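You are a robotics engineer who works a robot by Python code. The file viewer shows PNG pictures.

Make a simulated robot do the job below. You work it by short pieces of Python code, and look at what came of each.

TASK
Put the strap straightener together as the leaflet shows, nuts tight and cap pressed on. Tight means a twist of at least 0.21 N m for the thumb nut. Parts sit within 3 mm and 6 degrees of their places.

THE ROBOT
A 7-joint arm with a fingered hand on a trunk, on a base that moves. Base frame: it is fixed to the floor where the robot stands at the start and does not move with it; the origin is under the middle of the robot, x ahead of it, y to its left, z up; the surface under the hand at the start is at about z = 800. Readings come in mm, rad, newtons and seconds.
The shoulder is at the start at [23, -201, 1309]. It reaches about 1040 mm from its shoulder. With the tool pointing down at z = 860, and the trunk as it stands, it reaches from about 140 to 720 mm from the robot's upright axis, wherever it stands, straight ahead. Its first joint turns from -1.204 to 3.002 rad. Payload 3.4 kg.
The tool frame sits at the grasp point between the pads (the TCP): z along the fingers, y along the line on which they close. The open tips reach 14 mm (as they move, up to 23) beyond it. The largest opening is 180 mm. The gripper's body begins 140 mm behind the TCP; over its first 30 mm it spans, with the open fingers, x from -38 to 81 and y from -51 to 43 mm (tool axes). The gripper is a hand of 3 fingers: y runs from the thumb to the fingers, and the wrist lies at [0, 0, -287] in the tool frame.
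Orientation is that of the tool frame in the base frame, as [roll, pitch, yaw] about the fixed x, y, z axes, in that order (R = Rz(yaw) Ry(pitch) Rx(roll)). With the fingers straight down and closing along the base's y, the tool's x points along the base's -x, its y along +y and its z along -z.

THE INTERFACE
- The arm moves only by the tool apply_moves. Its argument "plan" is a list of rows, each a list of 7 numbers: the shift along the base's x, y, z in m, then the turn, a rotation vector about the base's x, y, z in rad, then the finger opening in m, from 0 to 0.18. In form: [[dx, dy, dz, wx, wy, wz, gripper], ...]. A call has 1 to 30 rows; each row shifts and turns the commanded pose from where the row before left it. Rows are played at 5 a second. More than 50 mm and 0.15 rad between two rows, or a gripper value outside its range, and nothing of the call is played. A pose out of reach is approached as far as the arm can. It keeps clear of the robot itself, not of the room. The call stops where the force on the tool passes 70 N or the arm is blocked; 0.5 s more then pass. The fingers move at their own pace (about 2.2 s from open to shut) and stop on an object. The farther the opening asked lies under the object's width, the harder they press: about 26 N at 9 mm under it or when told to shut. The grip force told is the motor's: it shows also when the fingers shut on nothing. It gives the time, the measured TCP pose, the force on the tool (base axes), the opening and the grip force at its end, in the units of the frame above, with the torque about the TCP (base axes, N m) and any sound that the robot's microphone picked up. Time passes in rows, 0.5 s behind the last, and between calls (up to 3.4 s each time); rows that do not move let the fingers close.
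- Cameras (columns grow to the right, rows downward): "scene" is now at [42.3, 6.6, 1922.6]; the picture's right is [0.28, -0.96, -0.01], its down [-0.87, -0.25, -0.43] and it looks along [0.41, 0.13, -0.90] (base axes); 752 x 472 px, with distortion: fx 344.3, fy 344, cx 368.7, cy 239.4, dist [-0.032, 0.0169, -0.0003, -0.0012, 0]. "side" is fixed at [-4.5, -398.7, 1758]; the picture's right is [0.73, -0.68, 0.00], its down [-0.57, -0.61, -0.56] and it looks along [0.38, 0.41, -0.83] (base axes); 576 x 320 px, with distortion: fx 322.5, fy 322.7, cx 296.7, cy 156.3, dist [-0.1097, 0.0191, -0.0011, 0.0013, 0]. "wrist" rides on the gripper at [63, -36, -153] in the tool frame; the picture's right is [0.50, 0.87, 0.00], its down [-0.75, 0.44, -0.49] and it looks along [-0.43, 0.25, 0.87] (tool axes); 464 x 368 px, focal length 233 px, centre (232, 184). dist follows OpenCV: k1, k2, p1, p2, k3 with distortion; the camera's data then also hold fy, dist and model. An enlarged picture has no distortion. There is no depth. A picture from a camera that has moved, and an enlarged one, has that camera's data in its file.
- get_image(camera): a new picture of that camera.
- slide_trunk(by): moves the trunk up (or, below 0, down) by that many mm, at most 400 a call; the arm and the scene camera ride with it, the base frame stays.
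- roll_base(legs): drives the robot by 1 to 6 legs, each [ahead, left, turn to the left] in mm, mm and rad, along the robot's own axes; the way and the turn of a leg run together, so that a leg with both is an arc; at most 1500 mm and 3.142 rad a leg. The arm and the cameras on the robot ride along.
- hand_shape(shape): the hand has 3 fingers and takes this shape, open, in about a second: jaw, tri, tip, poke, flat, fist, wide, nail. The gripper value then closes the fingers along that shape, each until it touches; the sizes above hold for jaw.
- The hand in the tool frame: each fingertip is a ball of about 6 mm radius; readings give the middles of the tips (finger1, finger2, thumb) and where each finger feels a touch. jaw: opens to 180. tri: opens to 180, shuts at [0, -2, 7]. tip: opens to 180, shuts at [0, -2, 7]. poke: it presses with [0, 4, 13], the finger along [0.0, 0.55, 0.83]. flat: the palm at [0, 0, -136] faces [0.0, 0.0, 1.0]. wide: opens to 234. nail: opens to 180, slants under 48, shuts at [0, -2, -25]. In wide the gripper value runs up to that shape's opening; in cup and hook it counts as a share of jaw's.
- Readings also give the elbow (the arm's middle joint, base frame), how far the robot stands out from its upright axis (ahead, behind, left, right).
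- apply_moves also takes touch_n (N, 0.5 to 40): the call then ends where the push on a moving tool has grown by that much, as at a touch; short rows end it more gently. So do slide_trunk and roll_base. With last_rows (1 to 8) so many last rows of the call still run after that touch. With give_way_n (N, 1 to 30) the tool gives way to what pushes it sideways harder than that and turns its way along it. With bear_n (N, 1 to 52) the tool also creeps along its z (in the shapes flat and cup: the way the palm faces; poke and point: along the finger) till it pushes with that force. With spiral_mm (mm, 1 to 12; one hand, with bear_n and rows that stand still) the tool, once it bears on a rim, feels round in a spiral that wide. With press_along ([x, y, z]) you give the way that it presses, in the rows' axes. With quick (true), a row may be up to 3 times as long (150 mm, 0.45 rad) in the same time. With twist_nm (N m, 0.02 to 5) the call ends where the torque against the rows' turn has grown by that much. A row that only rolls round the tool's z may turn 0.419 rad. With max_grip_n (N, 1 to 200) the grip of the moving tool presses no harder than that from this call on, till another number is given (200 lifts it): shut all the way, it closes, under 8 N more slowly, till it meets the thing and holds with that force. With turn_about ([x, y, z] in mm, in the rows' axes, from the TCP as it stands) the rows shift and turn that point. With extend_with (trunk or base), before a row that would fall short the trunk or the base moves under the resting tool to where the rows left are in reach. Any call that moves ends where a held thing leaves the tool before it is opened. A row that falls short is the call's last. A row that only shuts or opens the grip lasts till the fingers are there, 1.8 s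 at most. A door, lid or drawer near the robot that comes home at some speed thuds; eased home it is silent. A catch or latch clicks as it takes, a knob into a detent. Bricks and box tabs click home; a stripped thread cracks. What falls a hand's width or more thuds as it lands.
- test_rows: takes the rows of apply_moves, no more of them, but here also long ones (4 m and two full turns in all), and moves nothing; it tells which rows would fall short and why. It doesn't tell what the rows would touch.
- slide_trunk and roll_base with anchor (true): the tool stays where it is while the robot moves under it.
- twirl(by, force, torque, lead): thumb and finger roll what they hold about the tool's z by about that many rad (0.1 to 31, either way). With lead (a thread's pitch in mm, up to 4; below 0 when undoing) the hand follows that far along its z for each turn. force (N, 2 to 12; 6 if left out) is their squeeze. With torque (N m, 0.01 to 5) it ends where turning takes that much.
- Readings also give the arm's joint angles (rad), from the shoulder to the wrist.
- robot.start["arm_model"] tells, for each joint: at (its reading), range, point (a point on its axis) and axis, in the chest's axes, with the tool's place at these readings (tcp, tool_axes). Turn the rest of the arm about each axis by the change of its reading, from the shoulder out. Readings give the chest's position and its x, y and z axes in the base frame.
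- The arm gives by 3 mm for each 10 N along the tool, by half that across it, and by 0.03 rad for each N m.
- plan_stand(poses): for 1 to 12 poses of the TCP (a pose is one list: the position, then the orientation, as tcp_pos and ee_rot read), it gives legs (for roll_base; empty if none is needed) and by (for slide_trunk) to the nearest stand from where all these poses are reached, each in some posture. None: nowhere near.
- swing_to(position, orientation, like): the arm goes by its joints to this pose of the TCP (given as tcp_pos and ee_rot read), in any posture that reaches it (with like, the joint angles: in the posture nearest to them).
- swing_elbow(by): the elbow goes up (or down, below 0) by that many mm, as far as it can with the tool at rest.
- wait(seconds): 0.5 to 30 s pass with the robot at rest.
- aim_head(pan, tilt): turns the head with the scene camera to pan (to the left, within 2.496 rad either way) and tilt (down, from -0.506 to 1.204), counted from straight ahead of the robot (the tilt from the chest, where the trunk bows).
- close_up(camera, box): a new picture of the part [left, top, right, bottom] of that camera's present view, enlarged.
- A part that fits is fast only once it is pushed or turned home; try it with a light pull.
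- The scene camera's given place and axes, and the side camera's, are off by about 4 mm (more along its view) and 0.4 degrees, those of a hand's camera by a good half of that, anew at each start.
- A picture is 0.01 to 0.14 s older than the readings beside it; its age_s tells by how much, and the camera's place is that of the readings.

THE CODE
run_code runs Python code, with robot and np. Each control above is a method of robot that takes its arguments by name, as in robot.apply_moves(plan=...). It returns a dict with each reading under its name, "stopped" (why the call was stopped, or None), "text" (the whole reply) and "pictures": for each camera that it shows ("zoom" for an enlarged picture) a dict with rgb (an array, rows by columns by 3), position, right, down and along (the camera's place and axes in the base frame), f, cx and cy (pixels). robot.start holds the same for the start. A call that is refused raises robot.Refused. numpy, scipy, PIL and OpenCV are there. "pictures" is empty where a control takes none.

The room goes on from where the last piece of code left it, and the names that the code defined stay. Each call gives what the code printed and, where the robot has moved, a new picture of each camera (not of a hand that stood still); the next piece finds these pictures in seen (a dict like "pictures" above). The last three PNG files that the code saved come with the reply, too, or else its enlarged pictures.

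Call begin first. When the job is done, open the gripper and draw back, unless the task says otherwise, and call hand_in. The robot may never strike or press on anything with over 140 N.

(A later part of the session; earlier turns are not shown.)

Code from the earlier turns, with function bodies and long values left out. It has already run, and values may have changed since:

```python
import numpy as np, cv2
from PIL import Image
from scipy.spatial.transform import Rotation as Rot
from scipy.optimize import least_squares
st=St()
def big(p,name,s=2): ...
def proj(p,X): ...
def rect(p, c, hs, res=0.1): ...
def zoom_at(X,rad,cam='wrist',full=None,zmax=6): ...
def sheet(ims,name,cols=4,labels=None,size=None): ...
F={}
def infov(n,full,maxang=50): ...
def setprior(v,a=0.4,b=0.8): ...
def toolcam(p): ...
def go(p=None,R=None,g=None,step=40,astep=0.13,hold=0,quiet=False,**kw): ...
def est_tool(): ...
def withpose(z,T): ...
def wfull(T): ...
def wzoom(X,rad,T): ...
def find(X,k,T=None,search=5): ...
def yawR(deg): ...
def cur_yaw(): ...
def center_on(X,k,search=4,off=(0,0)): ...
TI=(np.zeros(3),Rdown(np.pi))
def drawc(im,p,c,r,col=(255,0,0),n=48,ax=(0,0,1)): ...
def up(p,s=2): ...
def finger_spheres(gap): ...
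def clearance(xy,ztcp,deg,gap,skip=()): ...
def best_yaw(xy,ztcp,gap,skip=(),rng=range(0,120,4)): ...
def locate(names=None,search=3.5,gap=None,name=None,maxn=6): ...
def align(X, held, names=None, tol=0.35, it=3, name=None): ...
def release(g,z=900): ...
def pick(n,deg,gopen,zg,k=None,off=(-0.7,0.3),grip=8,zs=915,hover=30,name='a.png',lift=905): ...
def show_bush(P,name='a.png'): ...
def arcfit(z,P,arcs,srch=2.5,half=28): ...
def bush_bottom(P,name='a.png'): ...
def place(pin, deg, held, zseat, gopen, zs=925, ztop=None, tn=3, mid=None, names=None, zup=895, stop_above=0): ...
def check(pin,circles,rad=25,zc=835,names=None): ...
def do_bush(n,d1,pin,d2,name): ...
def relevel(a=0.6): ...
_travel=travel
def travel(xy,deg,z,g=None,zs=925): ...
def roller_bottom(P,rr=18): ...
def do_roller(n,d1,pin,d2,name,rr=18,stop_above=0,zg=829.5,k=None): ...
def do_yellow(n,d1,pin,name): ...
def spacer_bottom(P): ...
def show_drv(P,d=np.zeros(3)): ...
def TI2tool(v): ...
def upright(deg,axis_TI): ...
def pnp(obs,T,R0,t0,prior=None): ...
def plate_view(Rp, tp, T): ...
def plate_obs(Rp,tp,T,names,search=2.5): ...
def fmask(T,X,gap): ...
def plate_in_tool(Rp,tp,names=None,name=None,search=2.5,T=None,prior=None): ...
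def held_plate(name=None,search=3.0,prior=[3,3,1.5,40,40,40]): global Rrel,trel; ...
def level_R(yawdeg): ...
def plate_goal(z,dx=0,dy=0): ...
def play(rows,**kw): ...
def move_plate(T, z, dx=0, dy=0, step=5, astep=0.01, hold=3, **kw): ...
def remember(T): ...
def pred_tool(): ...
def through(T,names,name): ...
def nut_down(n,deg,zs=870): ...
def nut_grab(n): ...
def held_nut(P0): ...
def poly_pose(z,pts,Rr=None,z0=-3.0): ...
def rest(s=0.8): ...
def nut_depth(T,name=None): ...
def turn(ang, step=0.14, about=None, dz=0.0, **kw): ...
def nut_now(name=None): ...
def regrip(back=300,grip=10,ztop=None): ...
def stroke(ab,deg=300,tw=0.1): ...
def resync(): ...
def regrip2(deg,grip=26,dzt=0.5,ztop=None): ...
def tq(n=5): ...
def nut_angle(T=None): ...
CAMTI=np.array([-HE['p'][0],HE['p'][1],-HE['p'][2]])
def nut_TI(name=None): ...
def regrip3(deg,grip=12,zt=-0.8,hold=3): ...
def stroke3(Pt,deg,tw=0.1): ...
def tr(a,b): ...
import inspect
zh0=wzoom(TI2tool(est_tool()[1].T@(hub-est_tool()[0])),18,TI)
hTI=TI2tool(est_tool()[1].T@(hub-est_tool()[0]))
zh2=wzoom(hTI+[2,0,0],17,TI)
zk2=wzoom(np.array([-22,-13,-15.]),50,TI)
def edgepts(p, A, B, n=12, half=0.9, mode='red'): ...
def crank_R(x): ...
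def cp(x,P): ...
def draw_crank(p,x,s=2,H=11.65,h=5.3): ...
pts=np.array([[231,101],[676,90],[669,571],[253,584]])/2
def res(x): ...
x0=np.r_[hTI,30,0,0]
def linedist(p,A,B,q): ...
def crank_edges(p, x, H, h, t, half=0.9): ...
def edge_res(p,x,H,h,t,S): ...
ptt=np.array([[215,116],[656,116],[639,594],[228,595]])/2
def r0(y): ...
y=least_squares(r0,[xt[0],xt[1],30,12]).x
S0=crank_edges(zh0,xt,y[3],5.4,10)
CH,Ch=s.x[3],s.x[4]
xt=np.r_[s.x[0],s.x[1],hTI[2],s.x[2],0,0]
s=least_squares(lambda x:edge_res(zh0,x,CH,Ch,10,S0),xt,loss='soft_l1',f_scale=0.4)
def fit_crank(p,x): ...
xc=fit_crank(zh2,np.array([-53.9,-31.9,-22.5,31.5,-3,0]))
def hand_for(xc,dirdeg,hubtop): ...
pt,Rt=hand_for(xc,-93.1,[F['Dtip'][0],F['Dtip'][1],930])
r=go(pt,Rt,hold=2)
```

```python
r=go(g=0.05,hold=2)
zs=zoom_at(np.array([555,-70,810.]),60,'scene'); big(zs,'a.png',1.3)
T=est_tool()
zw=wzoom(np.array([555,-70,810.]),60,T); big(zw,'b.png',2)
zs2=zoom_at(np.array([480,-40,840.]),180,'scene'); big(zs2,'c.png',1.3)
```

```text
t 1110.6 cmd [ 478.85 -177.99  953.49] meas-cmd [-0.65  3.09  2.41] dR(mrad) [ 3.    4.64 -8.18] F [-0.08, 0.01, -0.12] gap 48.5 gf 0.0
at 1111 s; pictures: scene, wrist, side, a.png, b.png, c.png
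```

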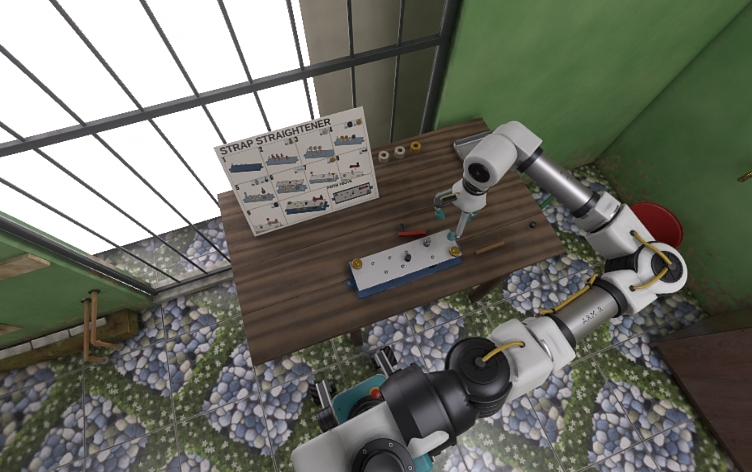

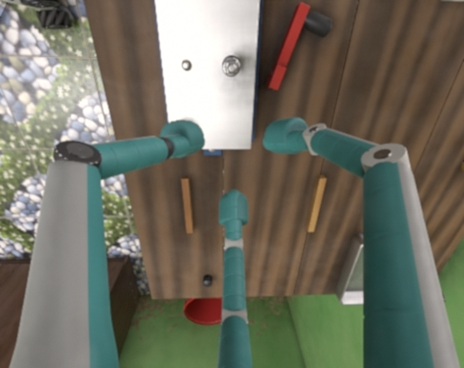

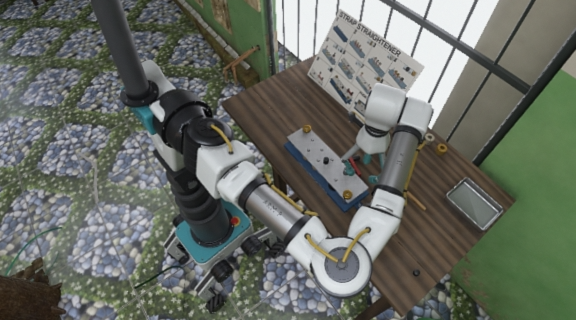

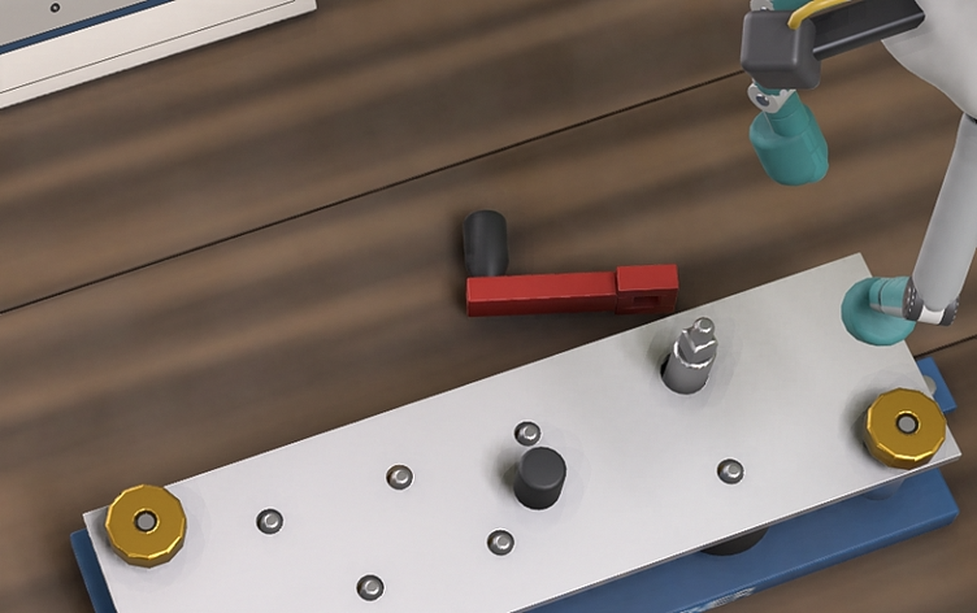

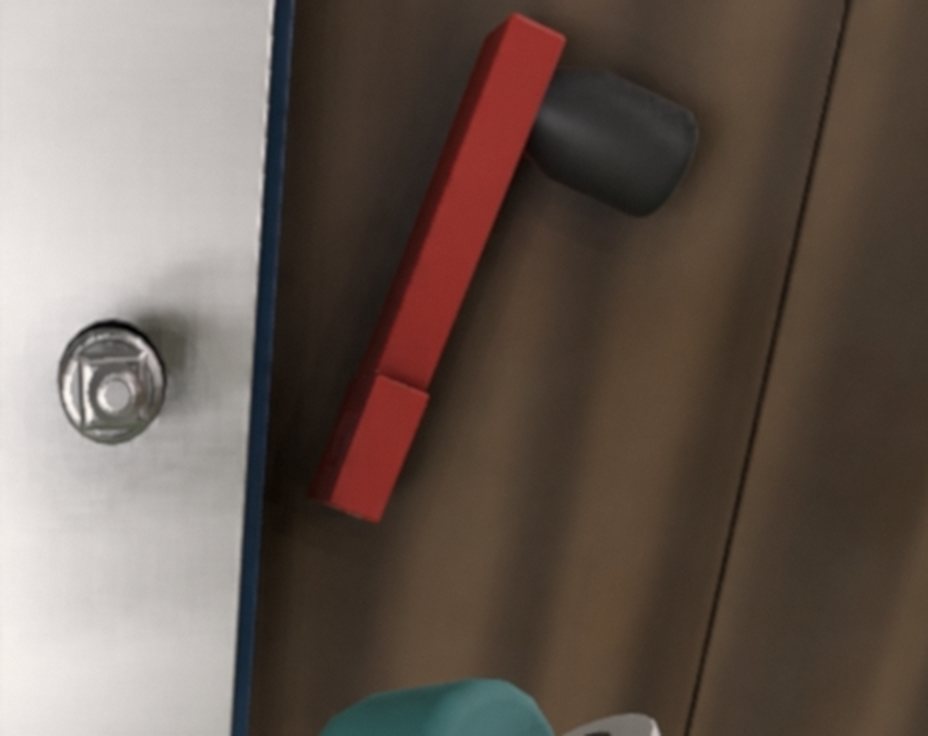

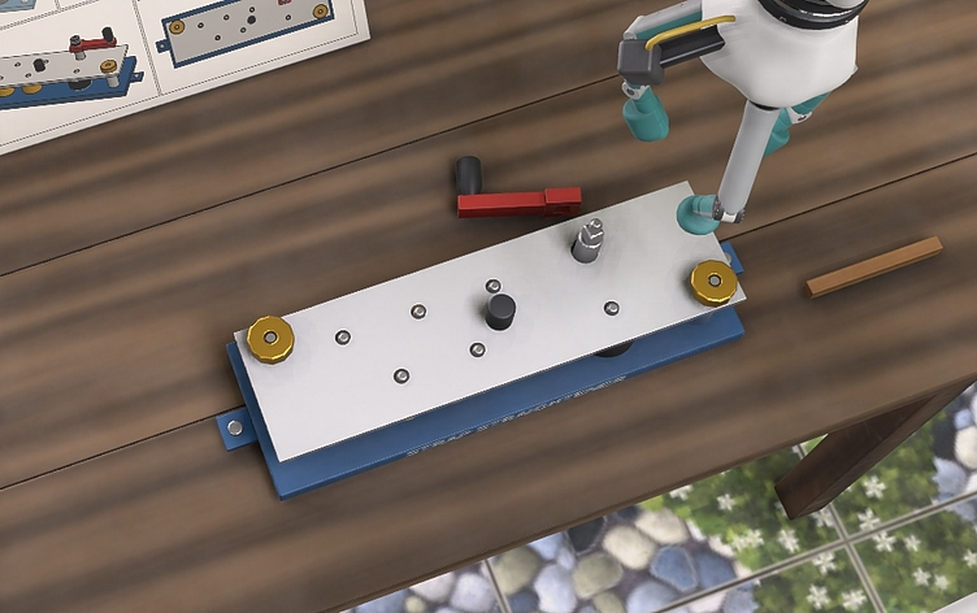

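```python
r=travel([600,-20],37,925,g=0.08,zs=950)
T=est_tool()
zw=wzoom(np.array([565,-78,815.]),55,T); 
c0=np.array([565,-78,817.])
im=rect(zw,c0,60,0.125)
for k in range(-60,61,10):
    q=int((k+60)/0.125); 
    cv2.line(im,(q,0),(q,12),(255,255,0),1); cv2.putText(im,str(int(c0[1]-k)),(q-14,26),cv2.FONT_HERSHEY_SIMPLEX,0.4,(255,255,0),1)
    cv2.line(im,(0,q),(12,q),(255,255,0),1); cv2.putText(im,str(int(c0[0]-k)),(14,q+4),cv2.FONT_HERSHEY_SIMPLEX,0.4,(255,255,0),1)
Image.fromarray(im).save('a.png'); print(zw['position'])
```

```text
t 1118.7 cmd [600. -20. 925.] meas-cmd [-2.1  2.7  3.1] dR(mrad) [-0.73  1.95  0.82] F [0.26, 0.03, -0.22] gap 79.2 gf 0.0 
[ 573.39  -84.98 1077.76]
at 1119 s; pictures: scene, wrist, side, a.png
```

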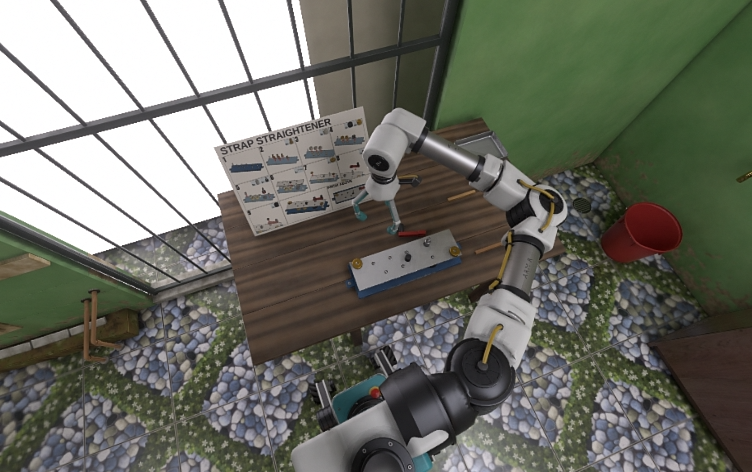

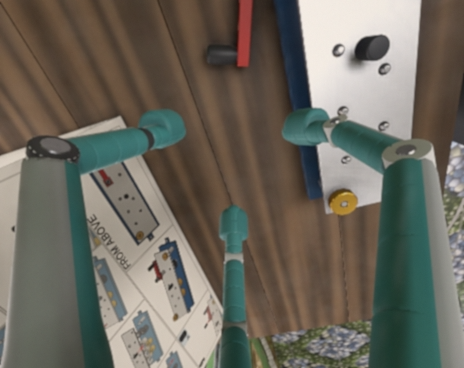

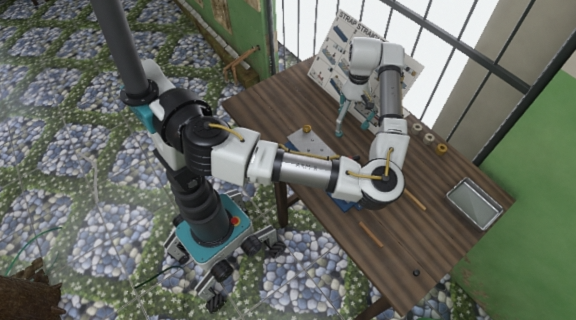

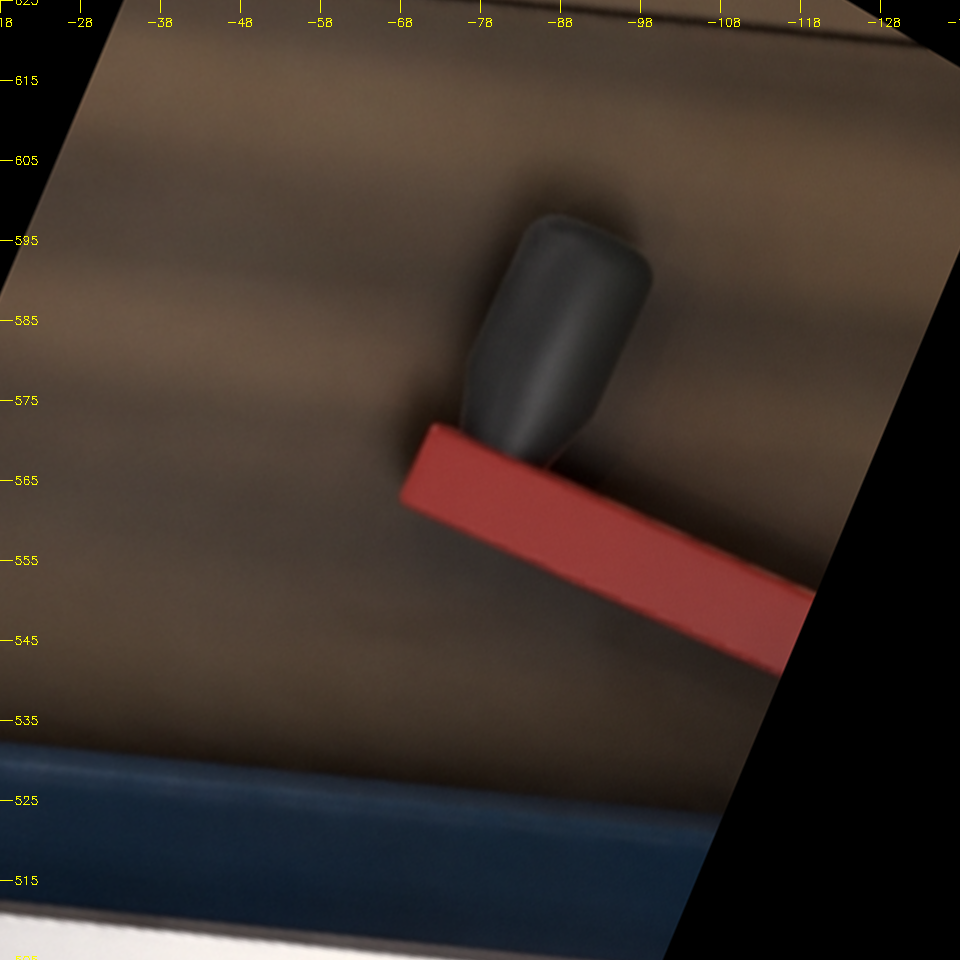

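```python
r=travel([570,-108],245.3,940,g=0.08,zs=940)
r=robot.hand_shape(shape='poke'); st.r=r; print(r['text'])
w=robot.get_image(camera='wrist')['pictures']['wrist']; big(w,'a.png',2)
zs=zoom_at(np.array([560,-100,900.]),150,'scene'); big(zs,'b.png',1.3)
zs=zoom_at(np.array([560,-100,900.]),150,'side'); big(zs,'c.png',1.6)
```

```text
t 1127.2 cmd [ 570. -108.  940.] meas-cmd [-0.6  1.6  2.2] dR(mrad) [-3.94  5.77 -1.71] F [0.0, 0.19, 0.06] gap 79.2 gf 0.1 
time: 1128.8
tcp_pos: [569.5, -105.8, 940.7]
ee_rot: [-3.138, 0.006, 1.138]
force: [-0.5, 0.1, 0.6]
ft_torque: [-0.03, 0.01, 0.01]
finger_gap: 0.0
gripper_force: 0.1
shape: poke
fingertips: [[12.5, 6.5, -39.8], [-12.8, 5.7, -41.9], [0.1, 2.3, 7.0]]
joint angles: [1.454, 1.239, -1.159, 1.799, -1.593, 1.803, -2.162]
elbow: [285.5, -309.7, 1153.6]
trunk travel left (down, up): [-282.0, 260.0]
robot x, y, heading: [86.9, 244.8, 0.004]
stands out: [567.0, 270.0, 251.0, 638.0]
chest position: [118.1, 239.3, 1173.9]
chest axes: [[0.9957, 0.0038, -0.0929], [-0.0033, 1.0, 0.0056], [0.0929, -0.0053, 0.9957]]
head pan, tilt: [-0.45, 1.148]
at 1129 s; pictures: scene, wrist, side, a.png, b.png, c.png
```

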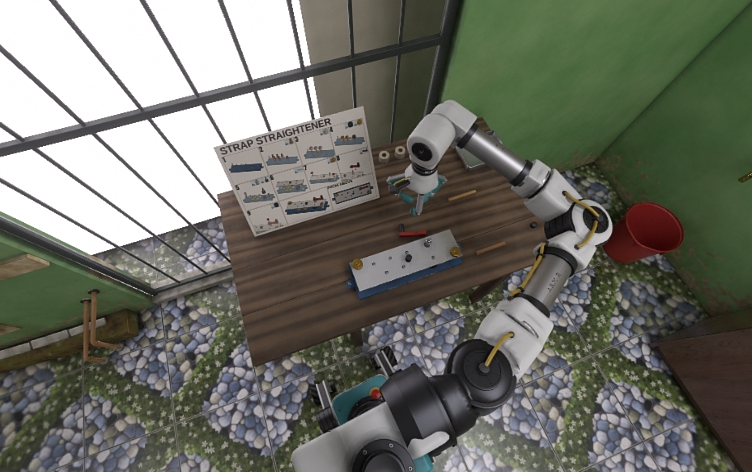

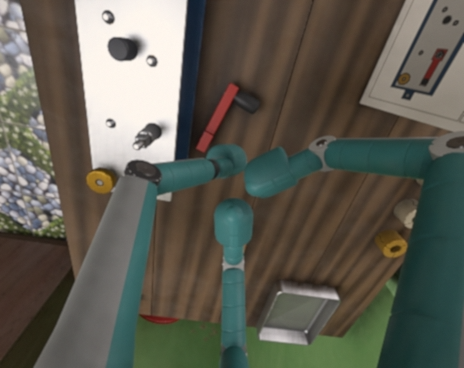

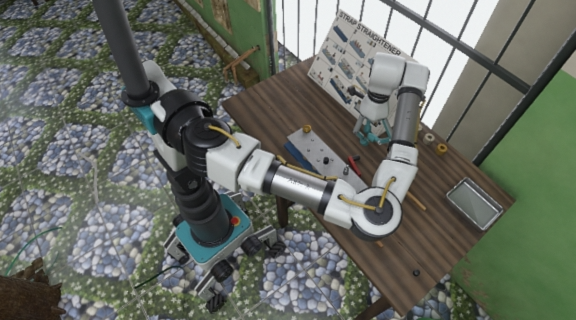

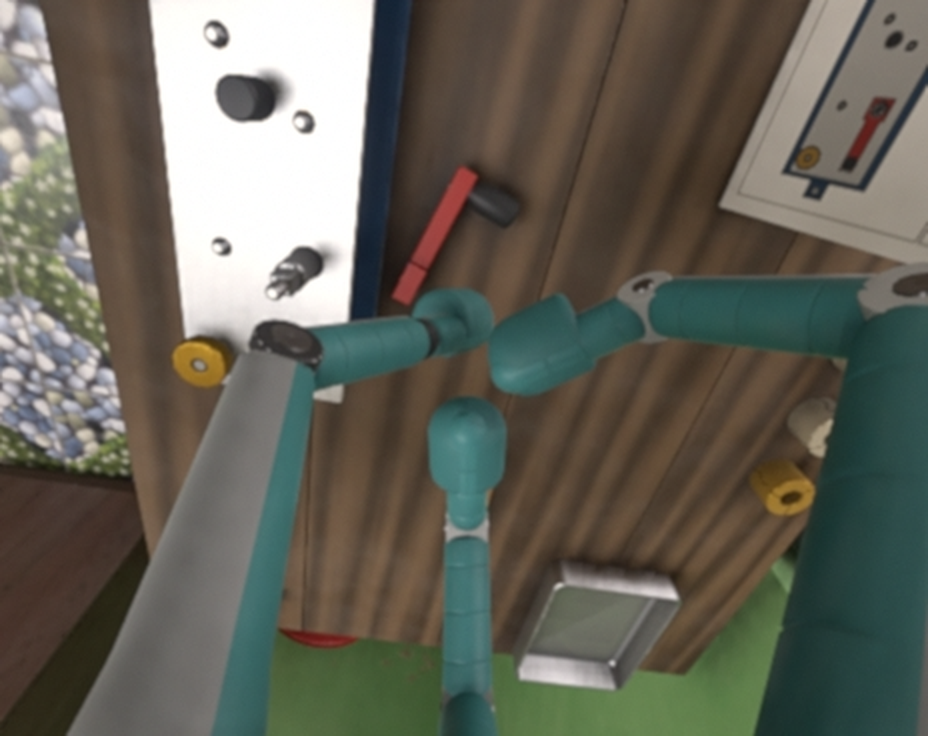

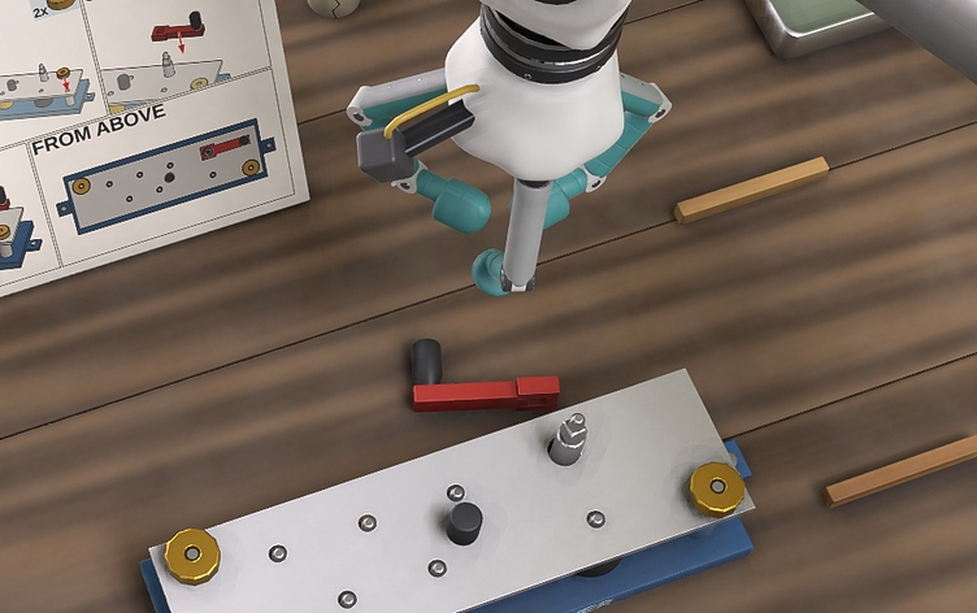

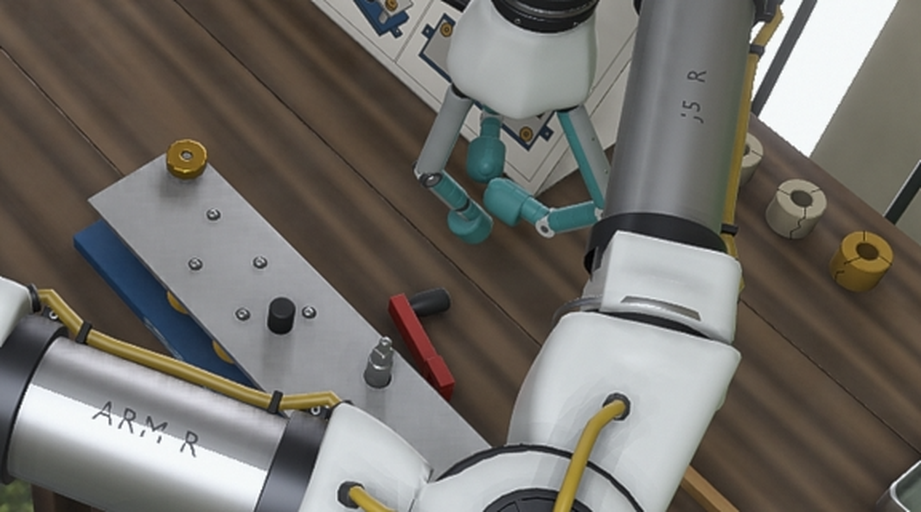

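```python
ek=np.array([np.cos(np.radians(-24.7)),np.sin(np.radians(-24.7)),0]); eu=np.array([-ek[1],ek[0],0])
P=np.array([554.3,-98.4,819])
tip_t=np.array([0.1,2.3,7.0])
relevel(); 
tgt=P-yawR(245.3)@tip_t+[0,0,6+25]
r=go([tgt[0],tgt[1],900],yawR(245.3),step=20,quiet=True)
r=go(tgt,step=8,touch_n=3,hold=2)
T,ims,lab=locate(['K','A3','A2','B2','Dtip'])
zw=wzoom(P+[0,0,5],55,T); im=up(zw,2)
tb=T[0]+T[1]@tip_t
drawc(im,zw,[tb[0],tb[1],819],3,(0,255,0)); drawc(im,zw,tb,6,(255,255,0))
Image.fromarray(im).save('a.png'); print(tb)
zs=zoom_at(P+[0,0,30],70,'scene'); zd=zoom_at(P+[0,0,30],70,'side'); sheet([zs['rgb'],zd['rgb']],'c.png',2,size=700)
```

```text
t 1132.5 cmd [552.17 -97.53 857.  ] meas-cmd [-2.17  1.03  2.4 ] dR(mrad) [ 6.88  2.99 -1.69] F [-0.13, -0.13, -0.37] gap 0.0 gf 0.0 
  locate: shift [-1.82  0.99  0.2   2.06 -0.45  1.54] res {'A3': 0.41, 'K': 0.36, 'B2': 0.45} tool-cmd [-2.69  1.4   1.16]
[551.59 -96.94 851.15]
at 1132 s; pictures: scene, wrist, side, a.png, c.png
```

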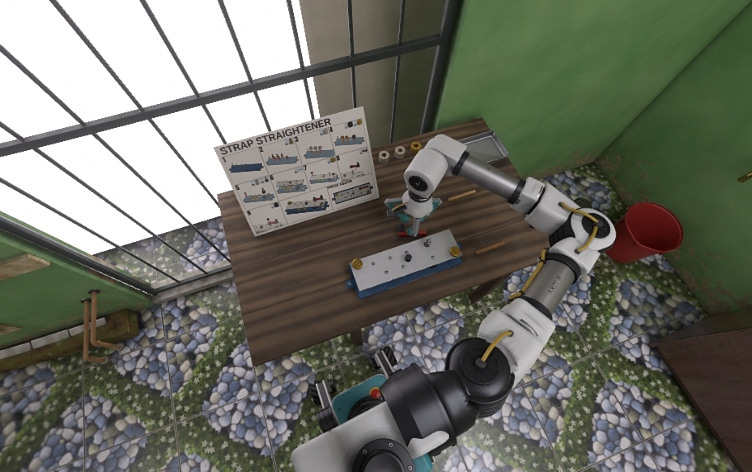

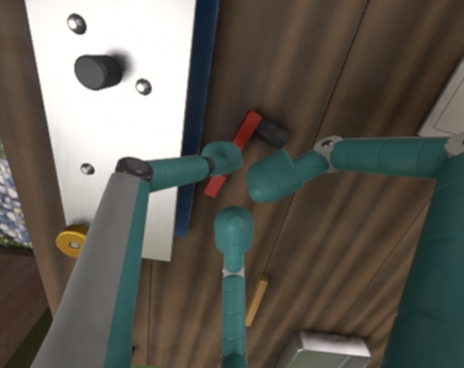

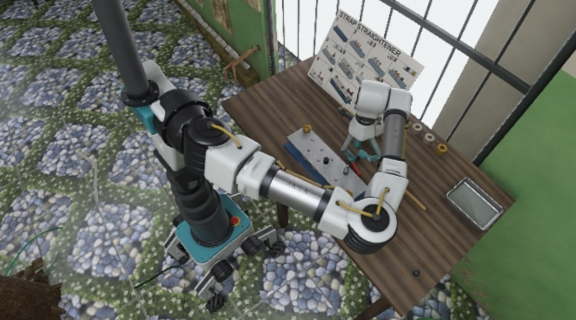

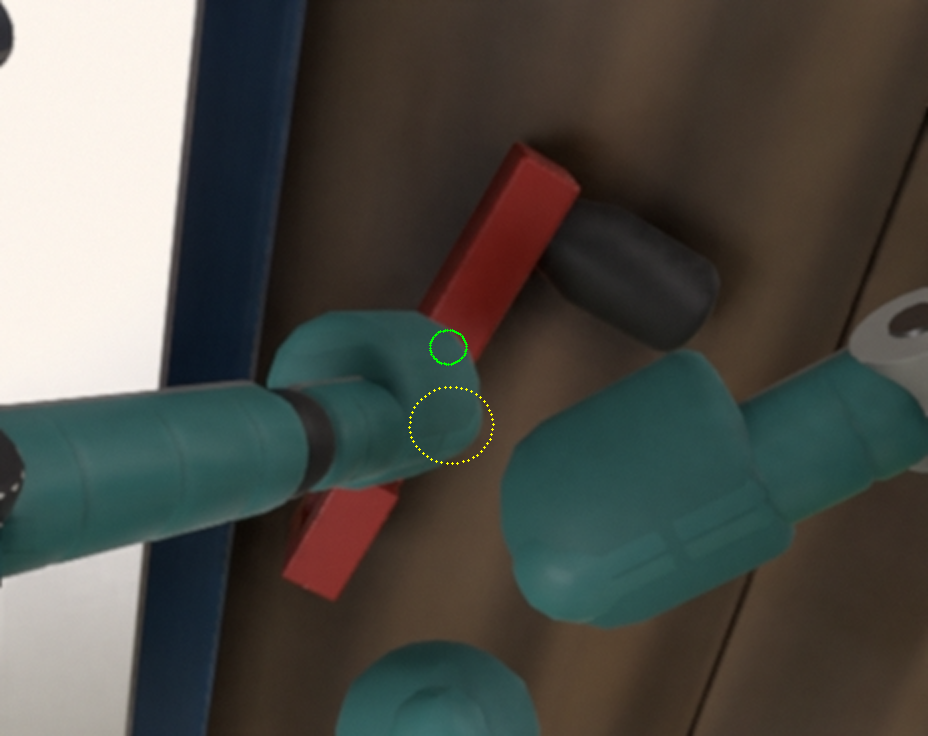

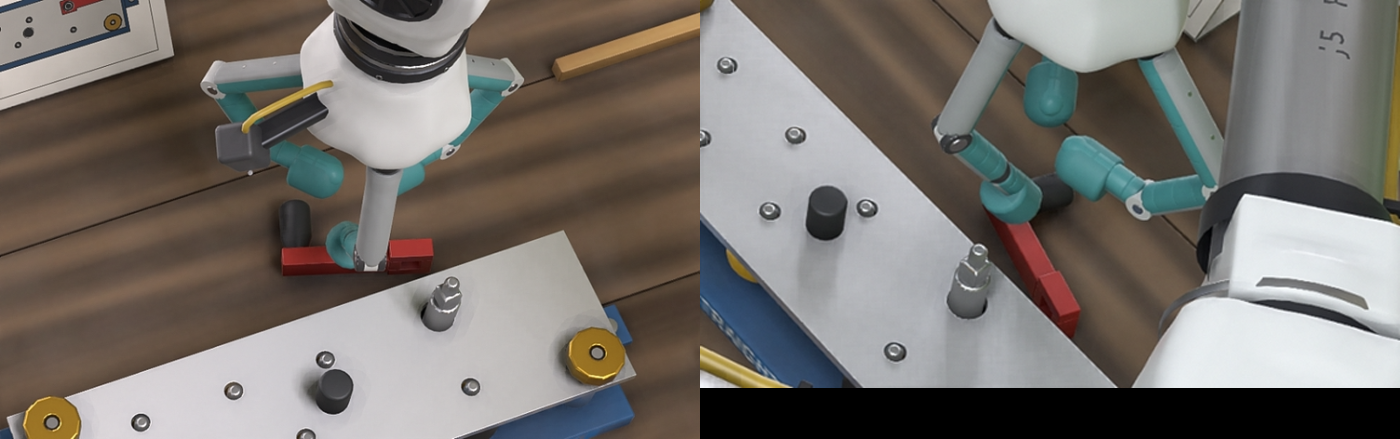

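```python
r=go(st.p+4.5*ek-2*eu+[0,0,-17],step=6,touch_n=3,quiet=True)
r=go([st.p[0],st.p[1],826],step=1.0,touch_n=2,hold=1)
r=rest(0.6); print(r.get('touch'),r['fingertips'])
zw=wzoom(P+[0,0,5],55,est_tool()); big(zw,'a.png',1.6)
zs=zoom_at(P+[0,0,20],60,'scene'); zd=zoom_at(P+[0,0,20],60,'side'); sheet([zs['rgb'],zd['rgb']],'c.png',2,size=700)
```

```text
t 1136.5 cmd [ 555.42 -101.23  833.3 ] meas-cmd [-1.22  1.43  0.  ] dR(mrad) [6.88 2.99 0.31] F [-0.3, 0.4, 1.0] gap 0.0 gf 0.1 STOP:stopped in row 12: the force on the tool changed by as much as was asked; the commanded pose now lies on the row's line, as far along as the tool got
  rest t 1137.1 pos [554.5, -99.6, 833.4] F [0.03, 0.1, 2.78] Tq [-0.02, 0.02, 0.01] gap 0.0 gf 0.1
[None, None, [-4.6, -0.7, 14.5]] [[13.8, 7.6, -46.0], [-13.5, 6.5, -46.3], [0.0, 0.2, 7.5]]
at 1137 s; pictures: scene, wrist, side, a.png, c.png
```

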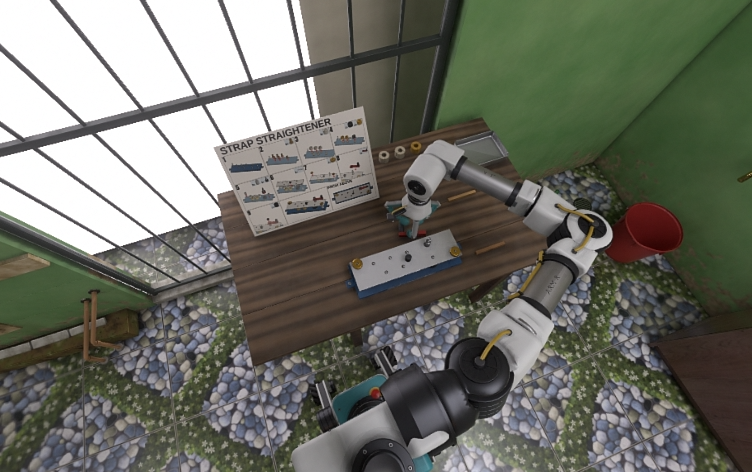

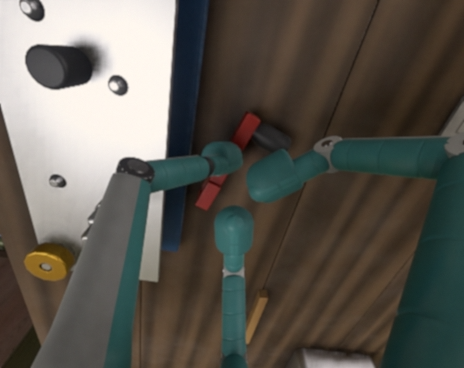

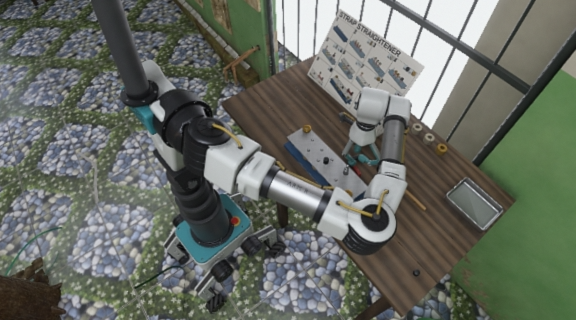

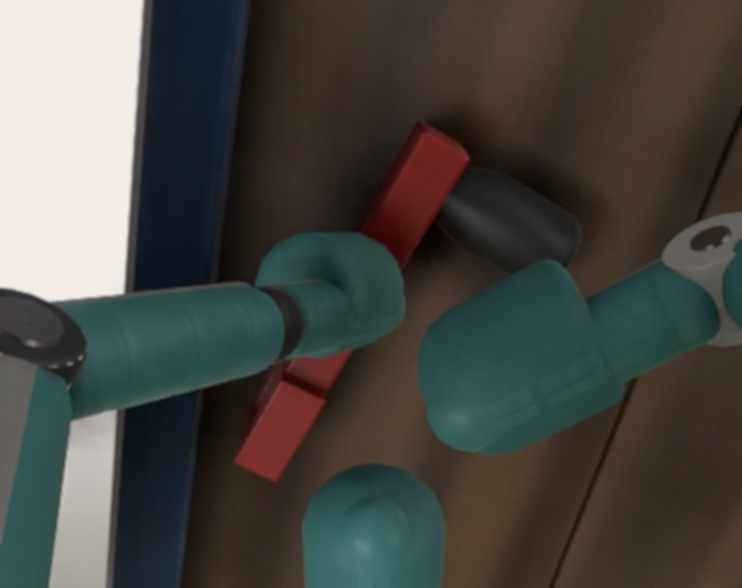

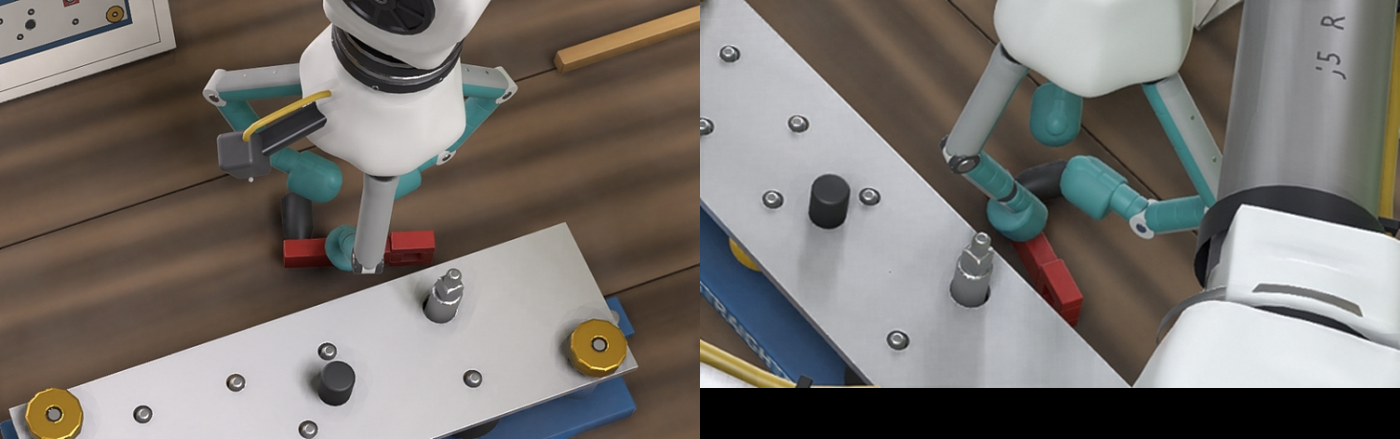

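```python
def slide(d,n,bear=3):
    rows=[[d[0]/n/1000,d[1]/n/1000,d[2]/n/1000,0,0,0,st.g]]*n
    r=robot.apply_moves(plan=rows,bear_n=bear,press_along=[0,0,-1]); st.r=r
    st.p=st.p+d; st.p[2]=r['tcp_pos'][2]
    print('t',r['time'],'pos',r['tcp_pos'],'F',r['force'],'touch',r.get('touch'),'|',r['stopped'],[l for l in r['text'].split('\n') if 'sound' in l or 'heard' in l])
    return r
dd=np.array([np.cos(np.radians(-15)),np.sin(np.radians(-15)),0])
r=slide(8*dd,6)
if r.get('touch') and r['touch'][2] is not None: r=slide(17*dd,9)
zw=wzoom(st.p+[0,0,-12],55,est_tool()); big(zw,'a.png',1.6)
```

```text
t 1138.9 pos [563.0, -100.4, 834.3] F [0.6, 0.5, -0.2] touch None | None []
at 1139 s; pictures: scene, wrist, side, a.png
```

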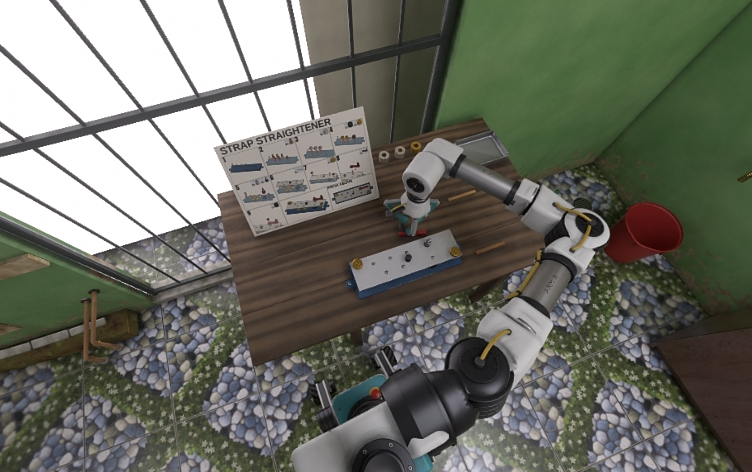

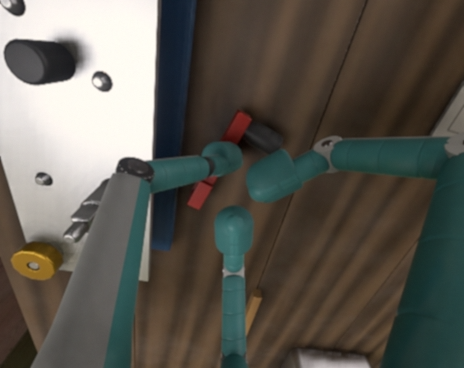

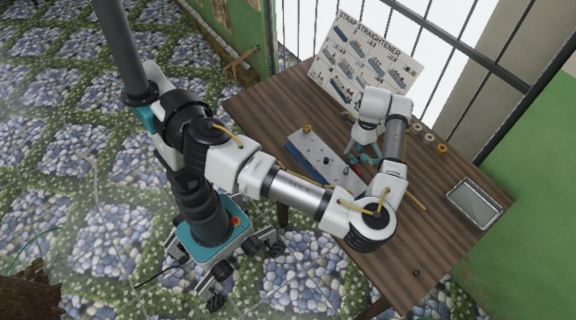

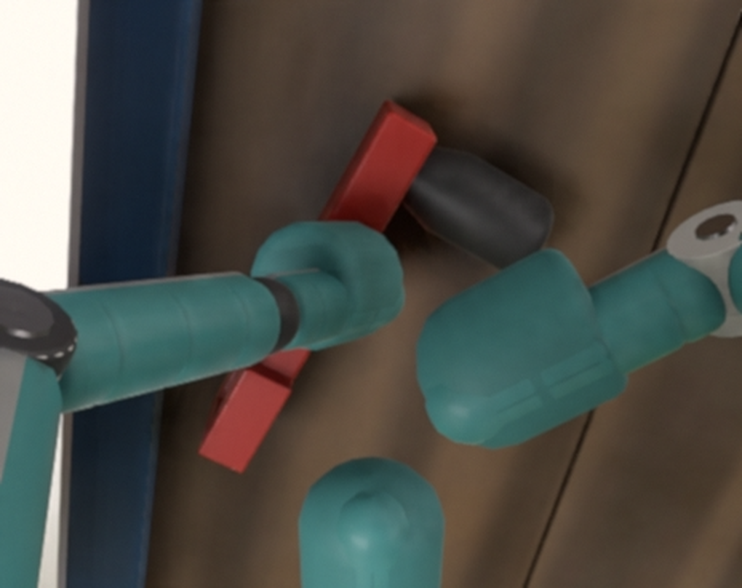

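```python
r=go(st.p+[0,0,2],quiet=True)
r=go(st.p-9.5*dd,step=5,hold=1,quiet=True)
r=go([st.p[0],st.p[1],828],step=1.0,touch_n=3,hold=1)
r=rest(0.5); print(r.get('touch'))
for i in range(3):
    r=go(st.p+3*dd+[0,0,-0.15],step=1.5,hold=0); print(r.get('touch'))
zw=wzoom(st.p+[0,0,-12],55,est_tool()); big(zw,'a.png',1.6)
```

```text
t 1141.9 cmd [ 553.97 -100.84  833.  ] meas-cmd [-0.77  2.34  0.  ] dR(mrad) [6.88 2.99 0.31] F [0.8, 0.8, 1.9] gap 0.0 gf 0.0 STOP:stopped in row 6: the force on the tool changed by as much as was asked; the commanded pose now lies on the row's line, as far along as the tool got
  rest t 1142.4 pos [553.6, -98.4, 833.0] F [-0.01, -0.12, 2.22] Tq [0.01, -0.03, 0.02] gap 0.0 gf 0.0
[None, None, [-4.2, -1.5, 14.0]]
 t 1143.2 cmd [ 556.87 -101.62  832.85] meas-cmd [-0.77  3.62  1.65] dR(mrad) [7.3  3.9  0.32] F [-1.1, -0.1, 3.5] gap 0.0 gf 0.0 
[None, None, [-4.2, -2.9, 15.0]]
 t 1144.1 cmd [ 559.77 -102.39  832.7 ] meas-cmd [-0.57  2.69  1.2 ] dR(mrad) [7.3  3.9  0.32] F [-0.8, 1.2, 0.8] gap 0.0 gf 0.1 
[None, None, [-4.3, -0.5, 14.2]]
 t 1145.0 cmd [ 562.67 -103.17  832.55] meas-cmd [-1.47  2.27  1.75] dR(mrad) [ 7.3   3.89 -1.68] F [-1.5, 0.2, 3.1] gap 0.0 gf 0.0 
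[None, None, [-3.7, -0.8, 14.6]]
at 1145 s; pictures: scene, wrist, side, a.png
```

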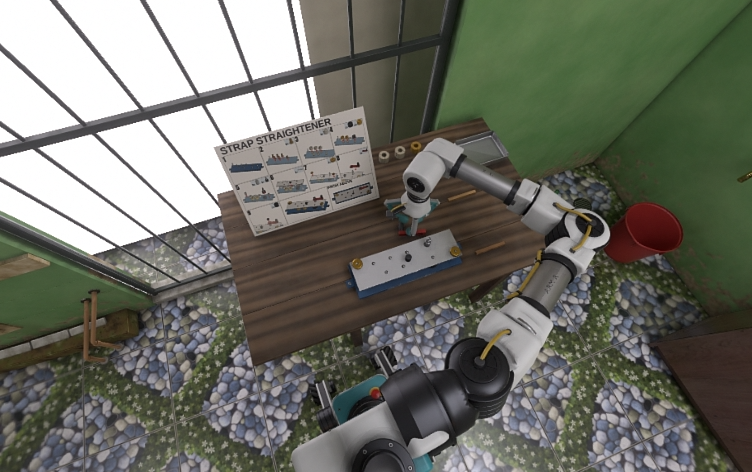

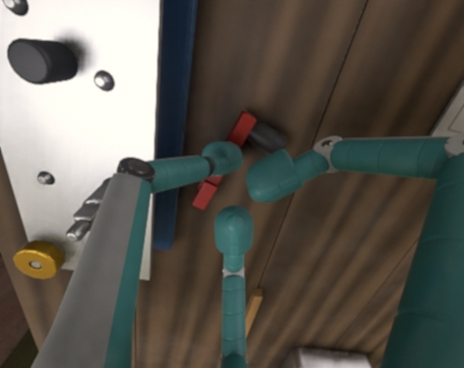

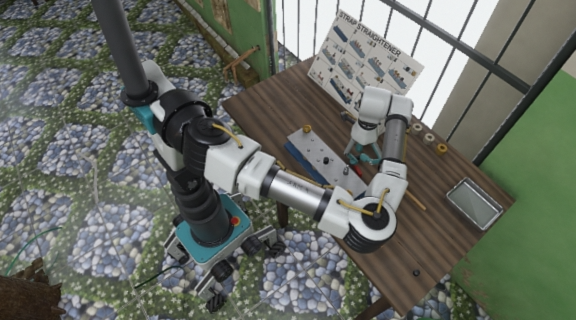

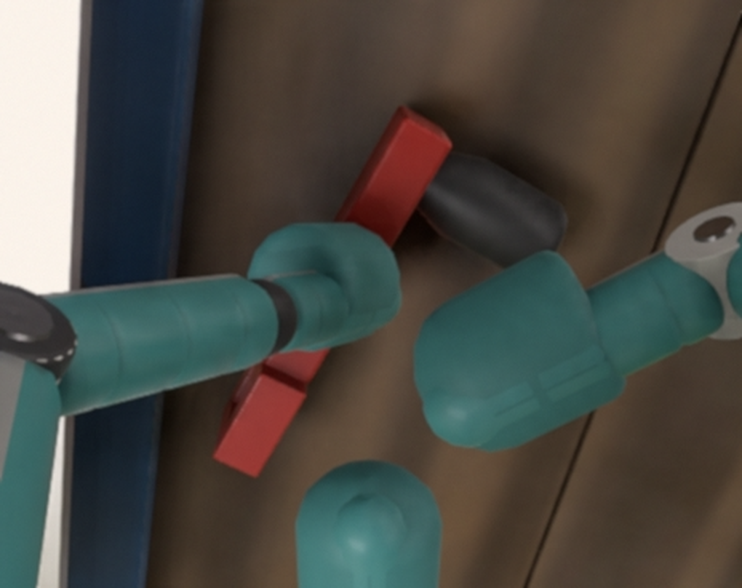

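```python
for i in range(5):
    r=go(st.p+4*dd+[0,0,-0.15 if i==0 else 0],step=2,hold=0); print(r.get('touch'))
    if not r.get('touch'): break
zw=wzoom(st.p+[0,0,-12],55,est_tool()); big(zw,'a.png',1.6)
```

```text
t 1146.0 cmd [ 566.53 -104.2   832.4 ] meas-cmd [ 0.17  2.1  -0.2 ] dR(mrad) [ 7.3   3.89 -1.68] F [0.8, -0.5, 0.5] gap 0.0 gf 0.2 
None
at 1146 s; pictures: scene, wrist, side, a.png
```

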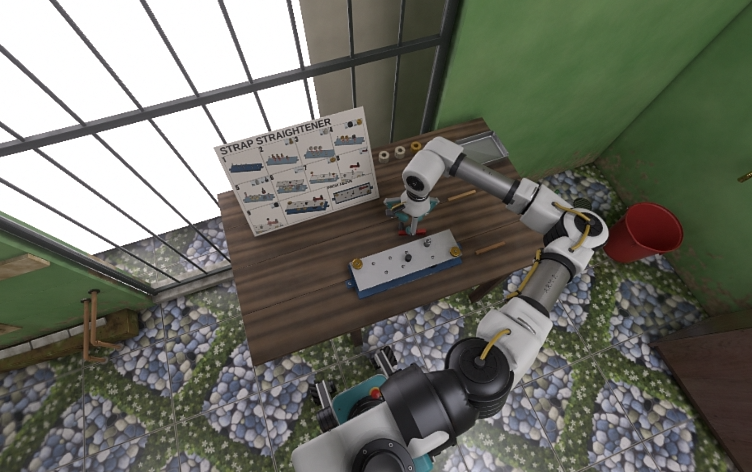

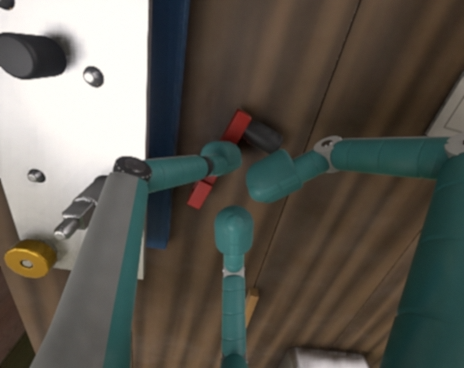

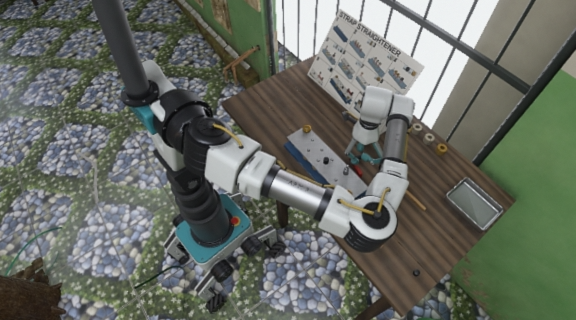

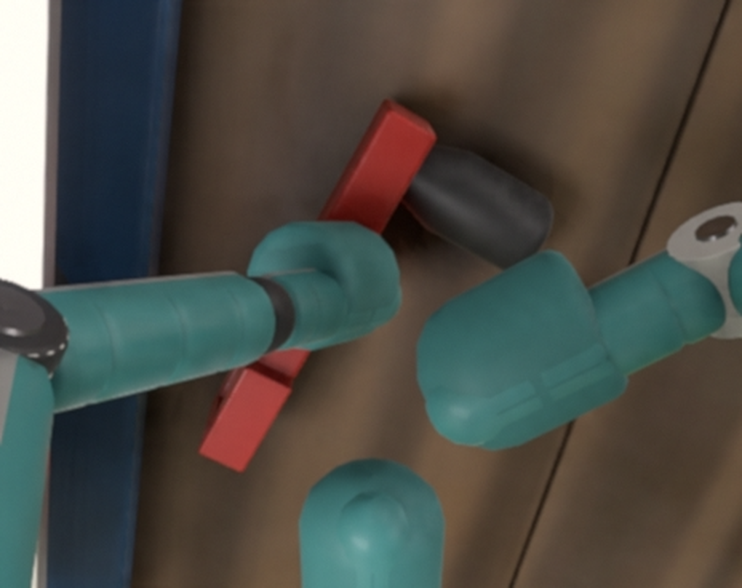

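```python
r=go(st.p+[0,0,12],step=6,quiet=True)
Rtilt=Rot.from_rotvec(np.radians(16)*eu).as_matrix()@yawR(245.3)
print('tool back axis',-Rtilt[:,2], 'finger dir',Rtilt@[0,0.55,0.83])
tip_t=np.array([0,0.5,7.3])
Pc=np.array([557.6,-99.7,819])
ball=Pc-16*ek+[0,0,16]
r=go(ball-Rtilt@tip_t,Rtilt,step=6,astep=0.05,touch_n=3,hold=1)
r=go(st.p+[0,0,-19],step=2,touch_n=2,hold=1)
zw=wzoom(st.p+[0,0,-12],55,est_tool()); big(zw,'a.png',1.6)
zs=zoom_at(P+[0,0,20],60,'scene'); zd=zoom_at(P+[0,0,20],60,'side'); sheet([zs['rgb'],zd['rgb']],'c.png',2,size=700)
```

```text
tool back axis [ 0.25 -0.12  0.96] finger dir [ 0.27 -0.13 -0.95]
 t 1148.8 cmd [544.46 -93.65 842.16] meas-cmd [0.84 3.05 0.44] dR(mrad) [ 4.42 -7.15  3.28] F [0.3, 0.0, -0.6] gap 0.0 gf 0.0 
 t 1151.4 cmd [544.46 -93.65 823.16] meas-cmd [-0.56  2.85  0.84] dR(mrad) [ 4.42 -7.15  3.28] F [0.2, -1.0, 1.1] gap 0.0 gf 0.0
at 1151 s; pictures: scene, wrist, side, a.png, c.png
```

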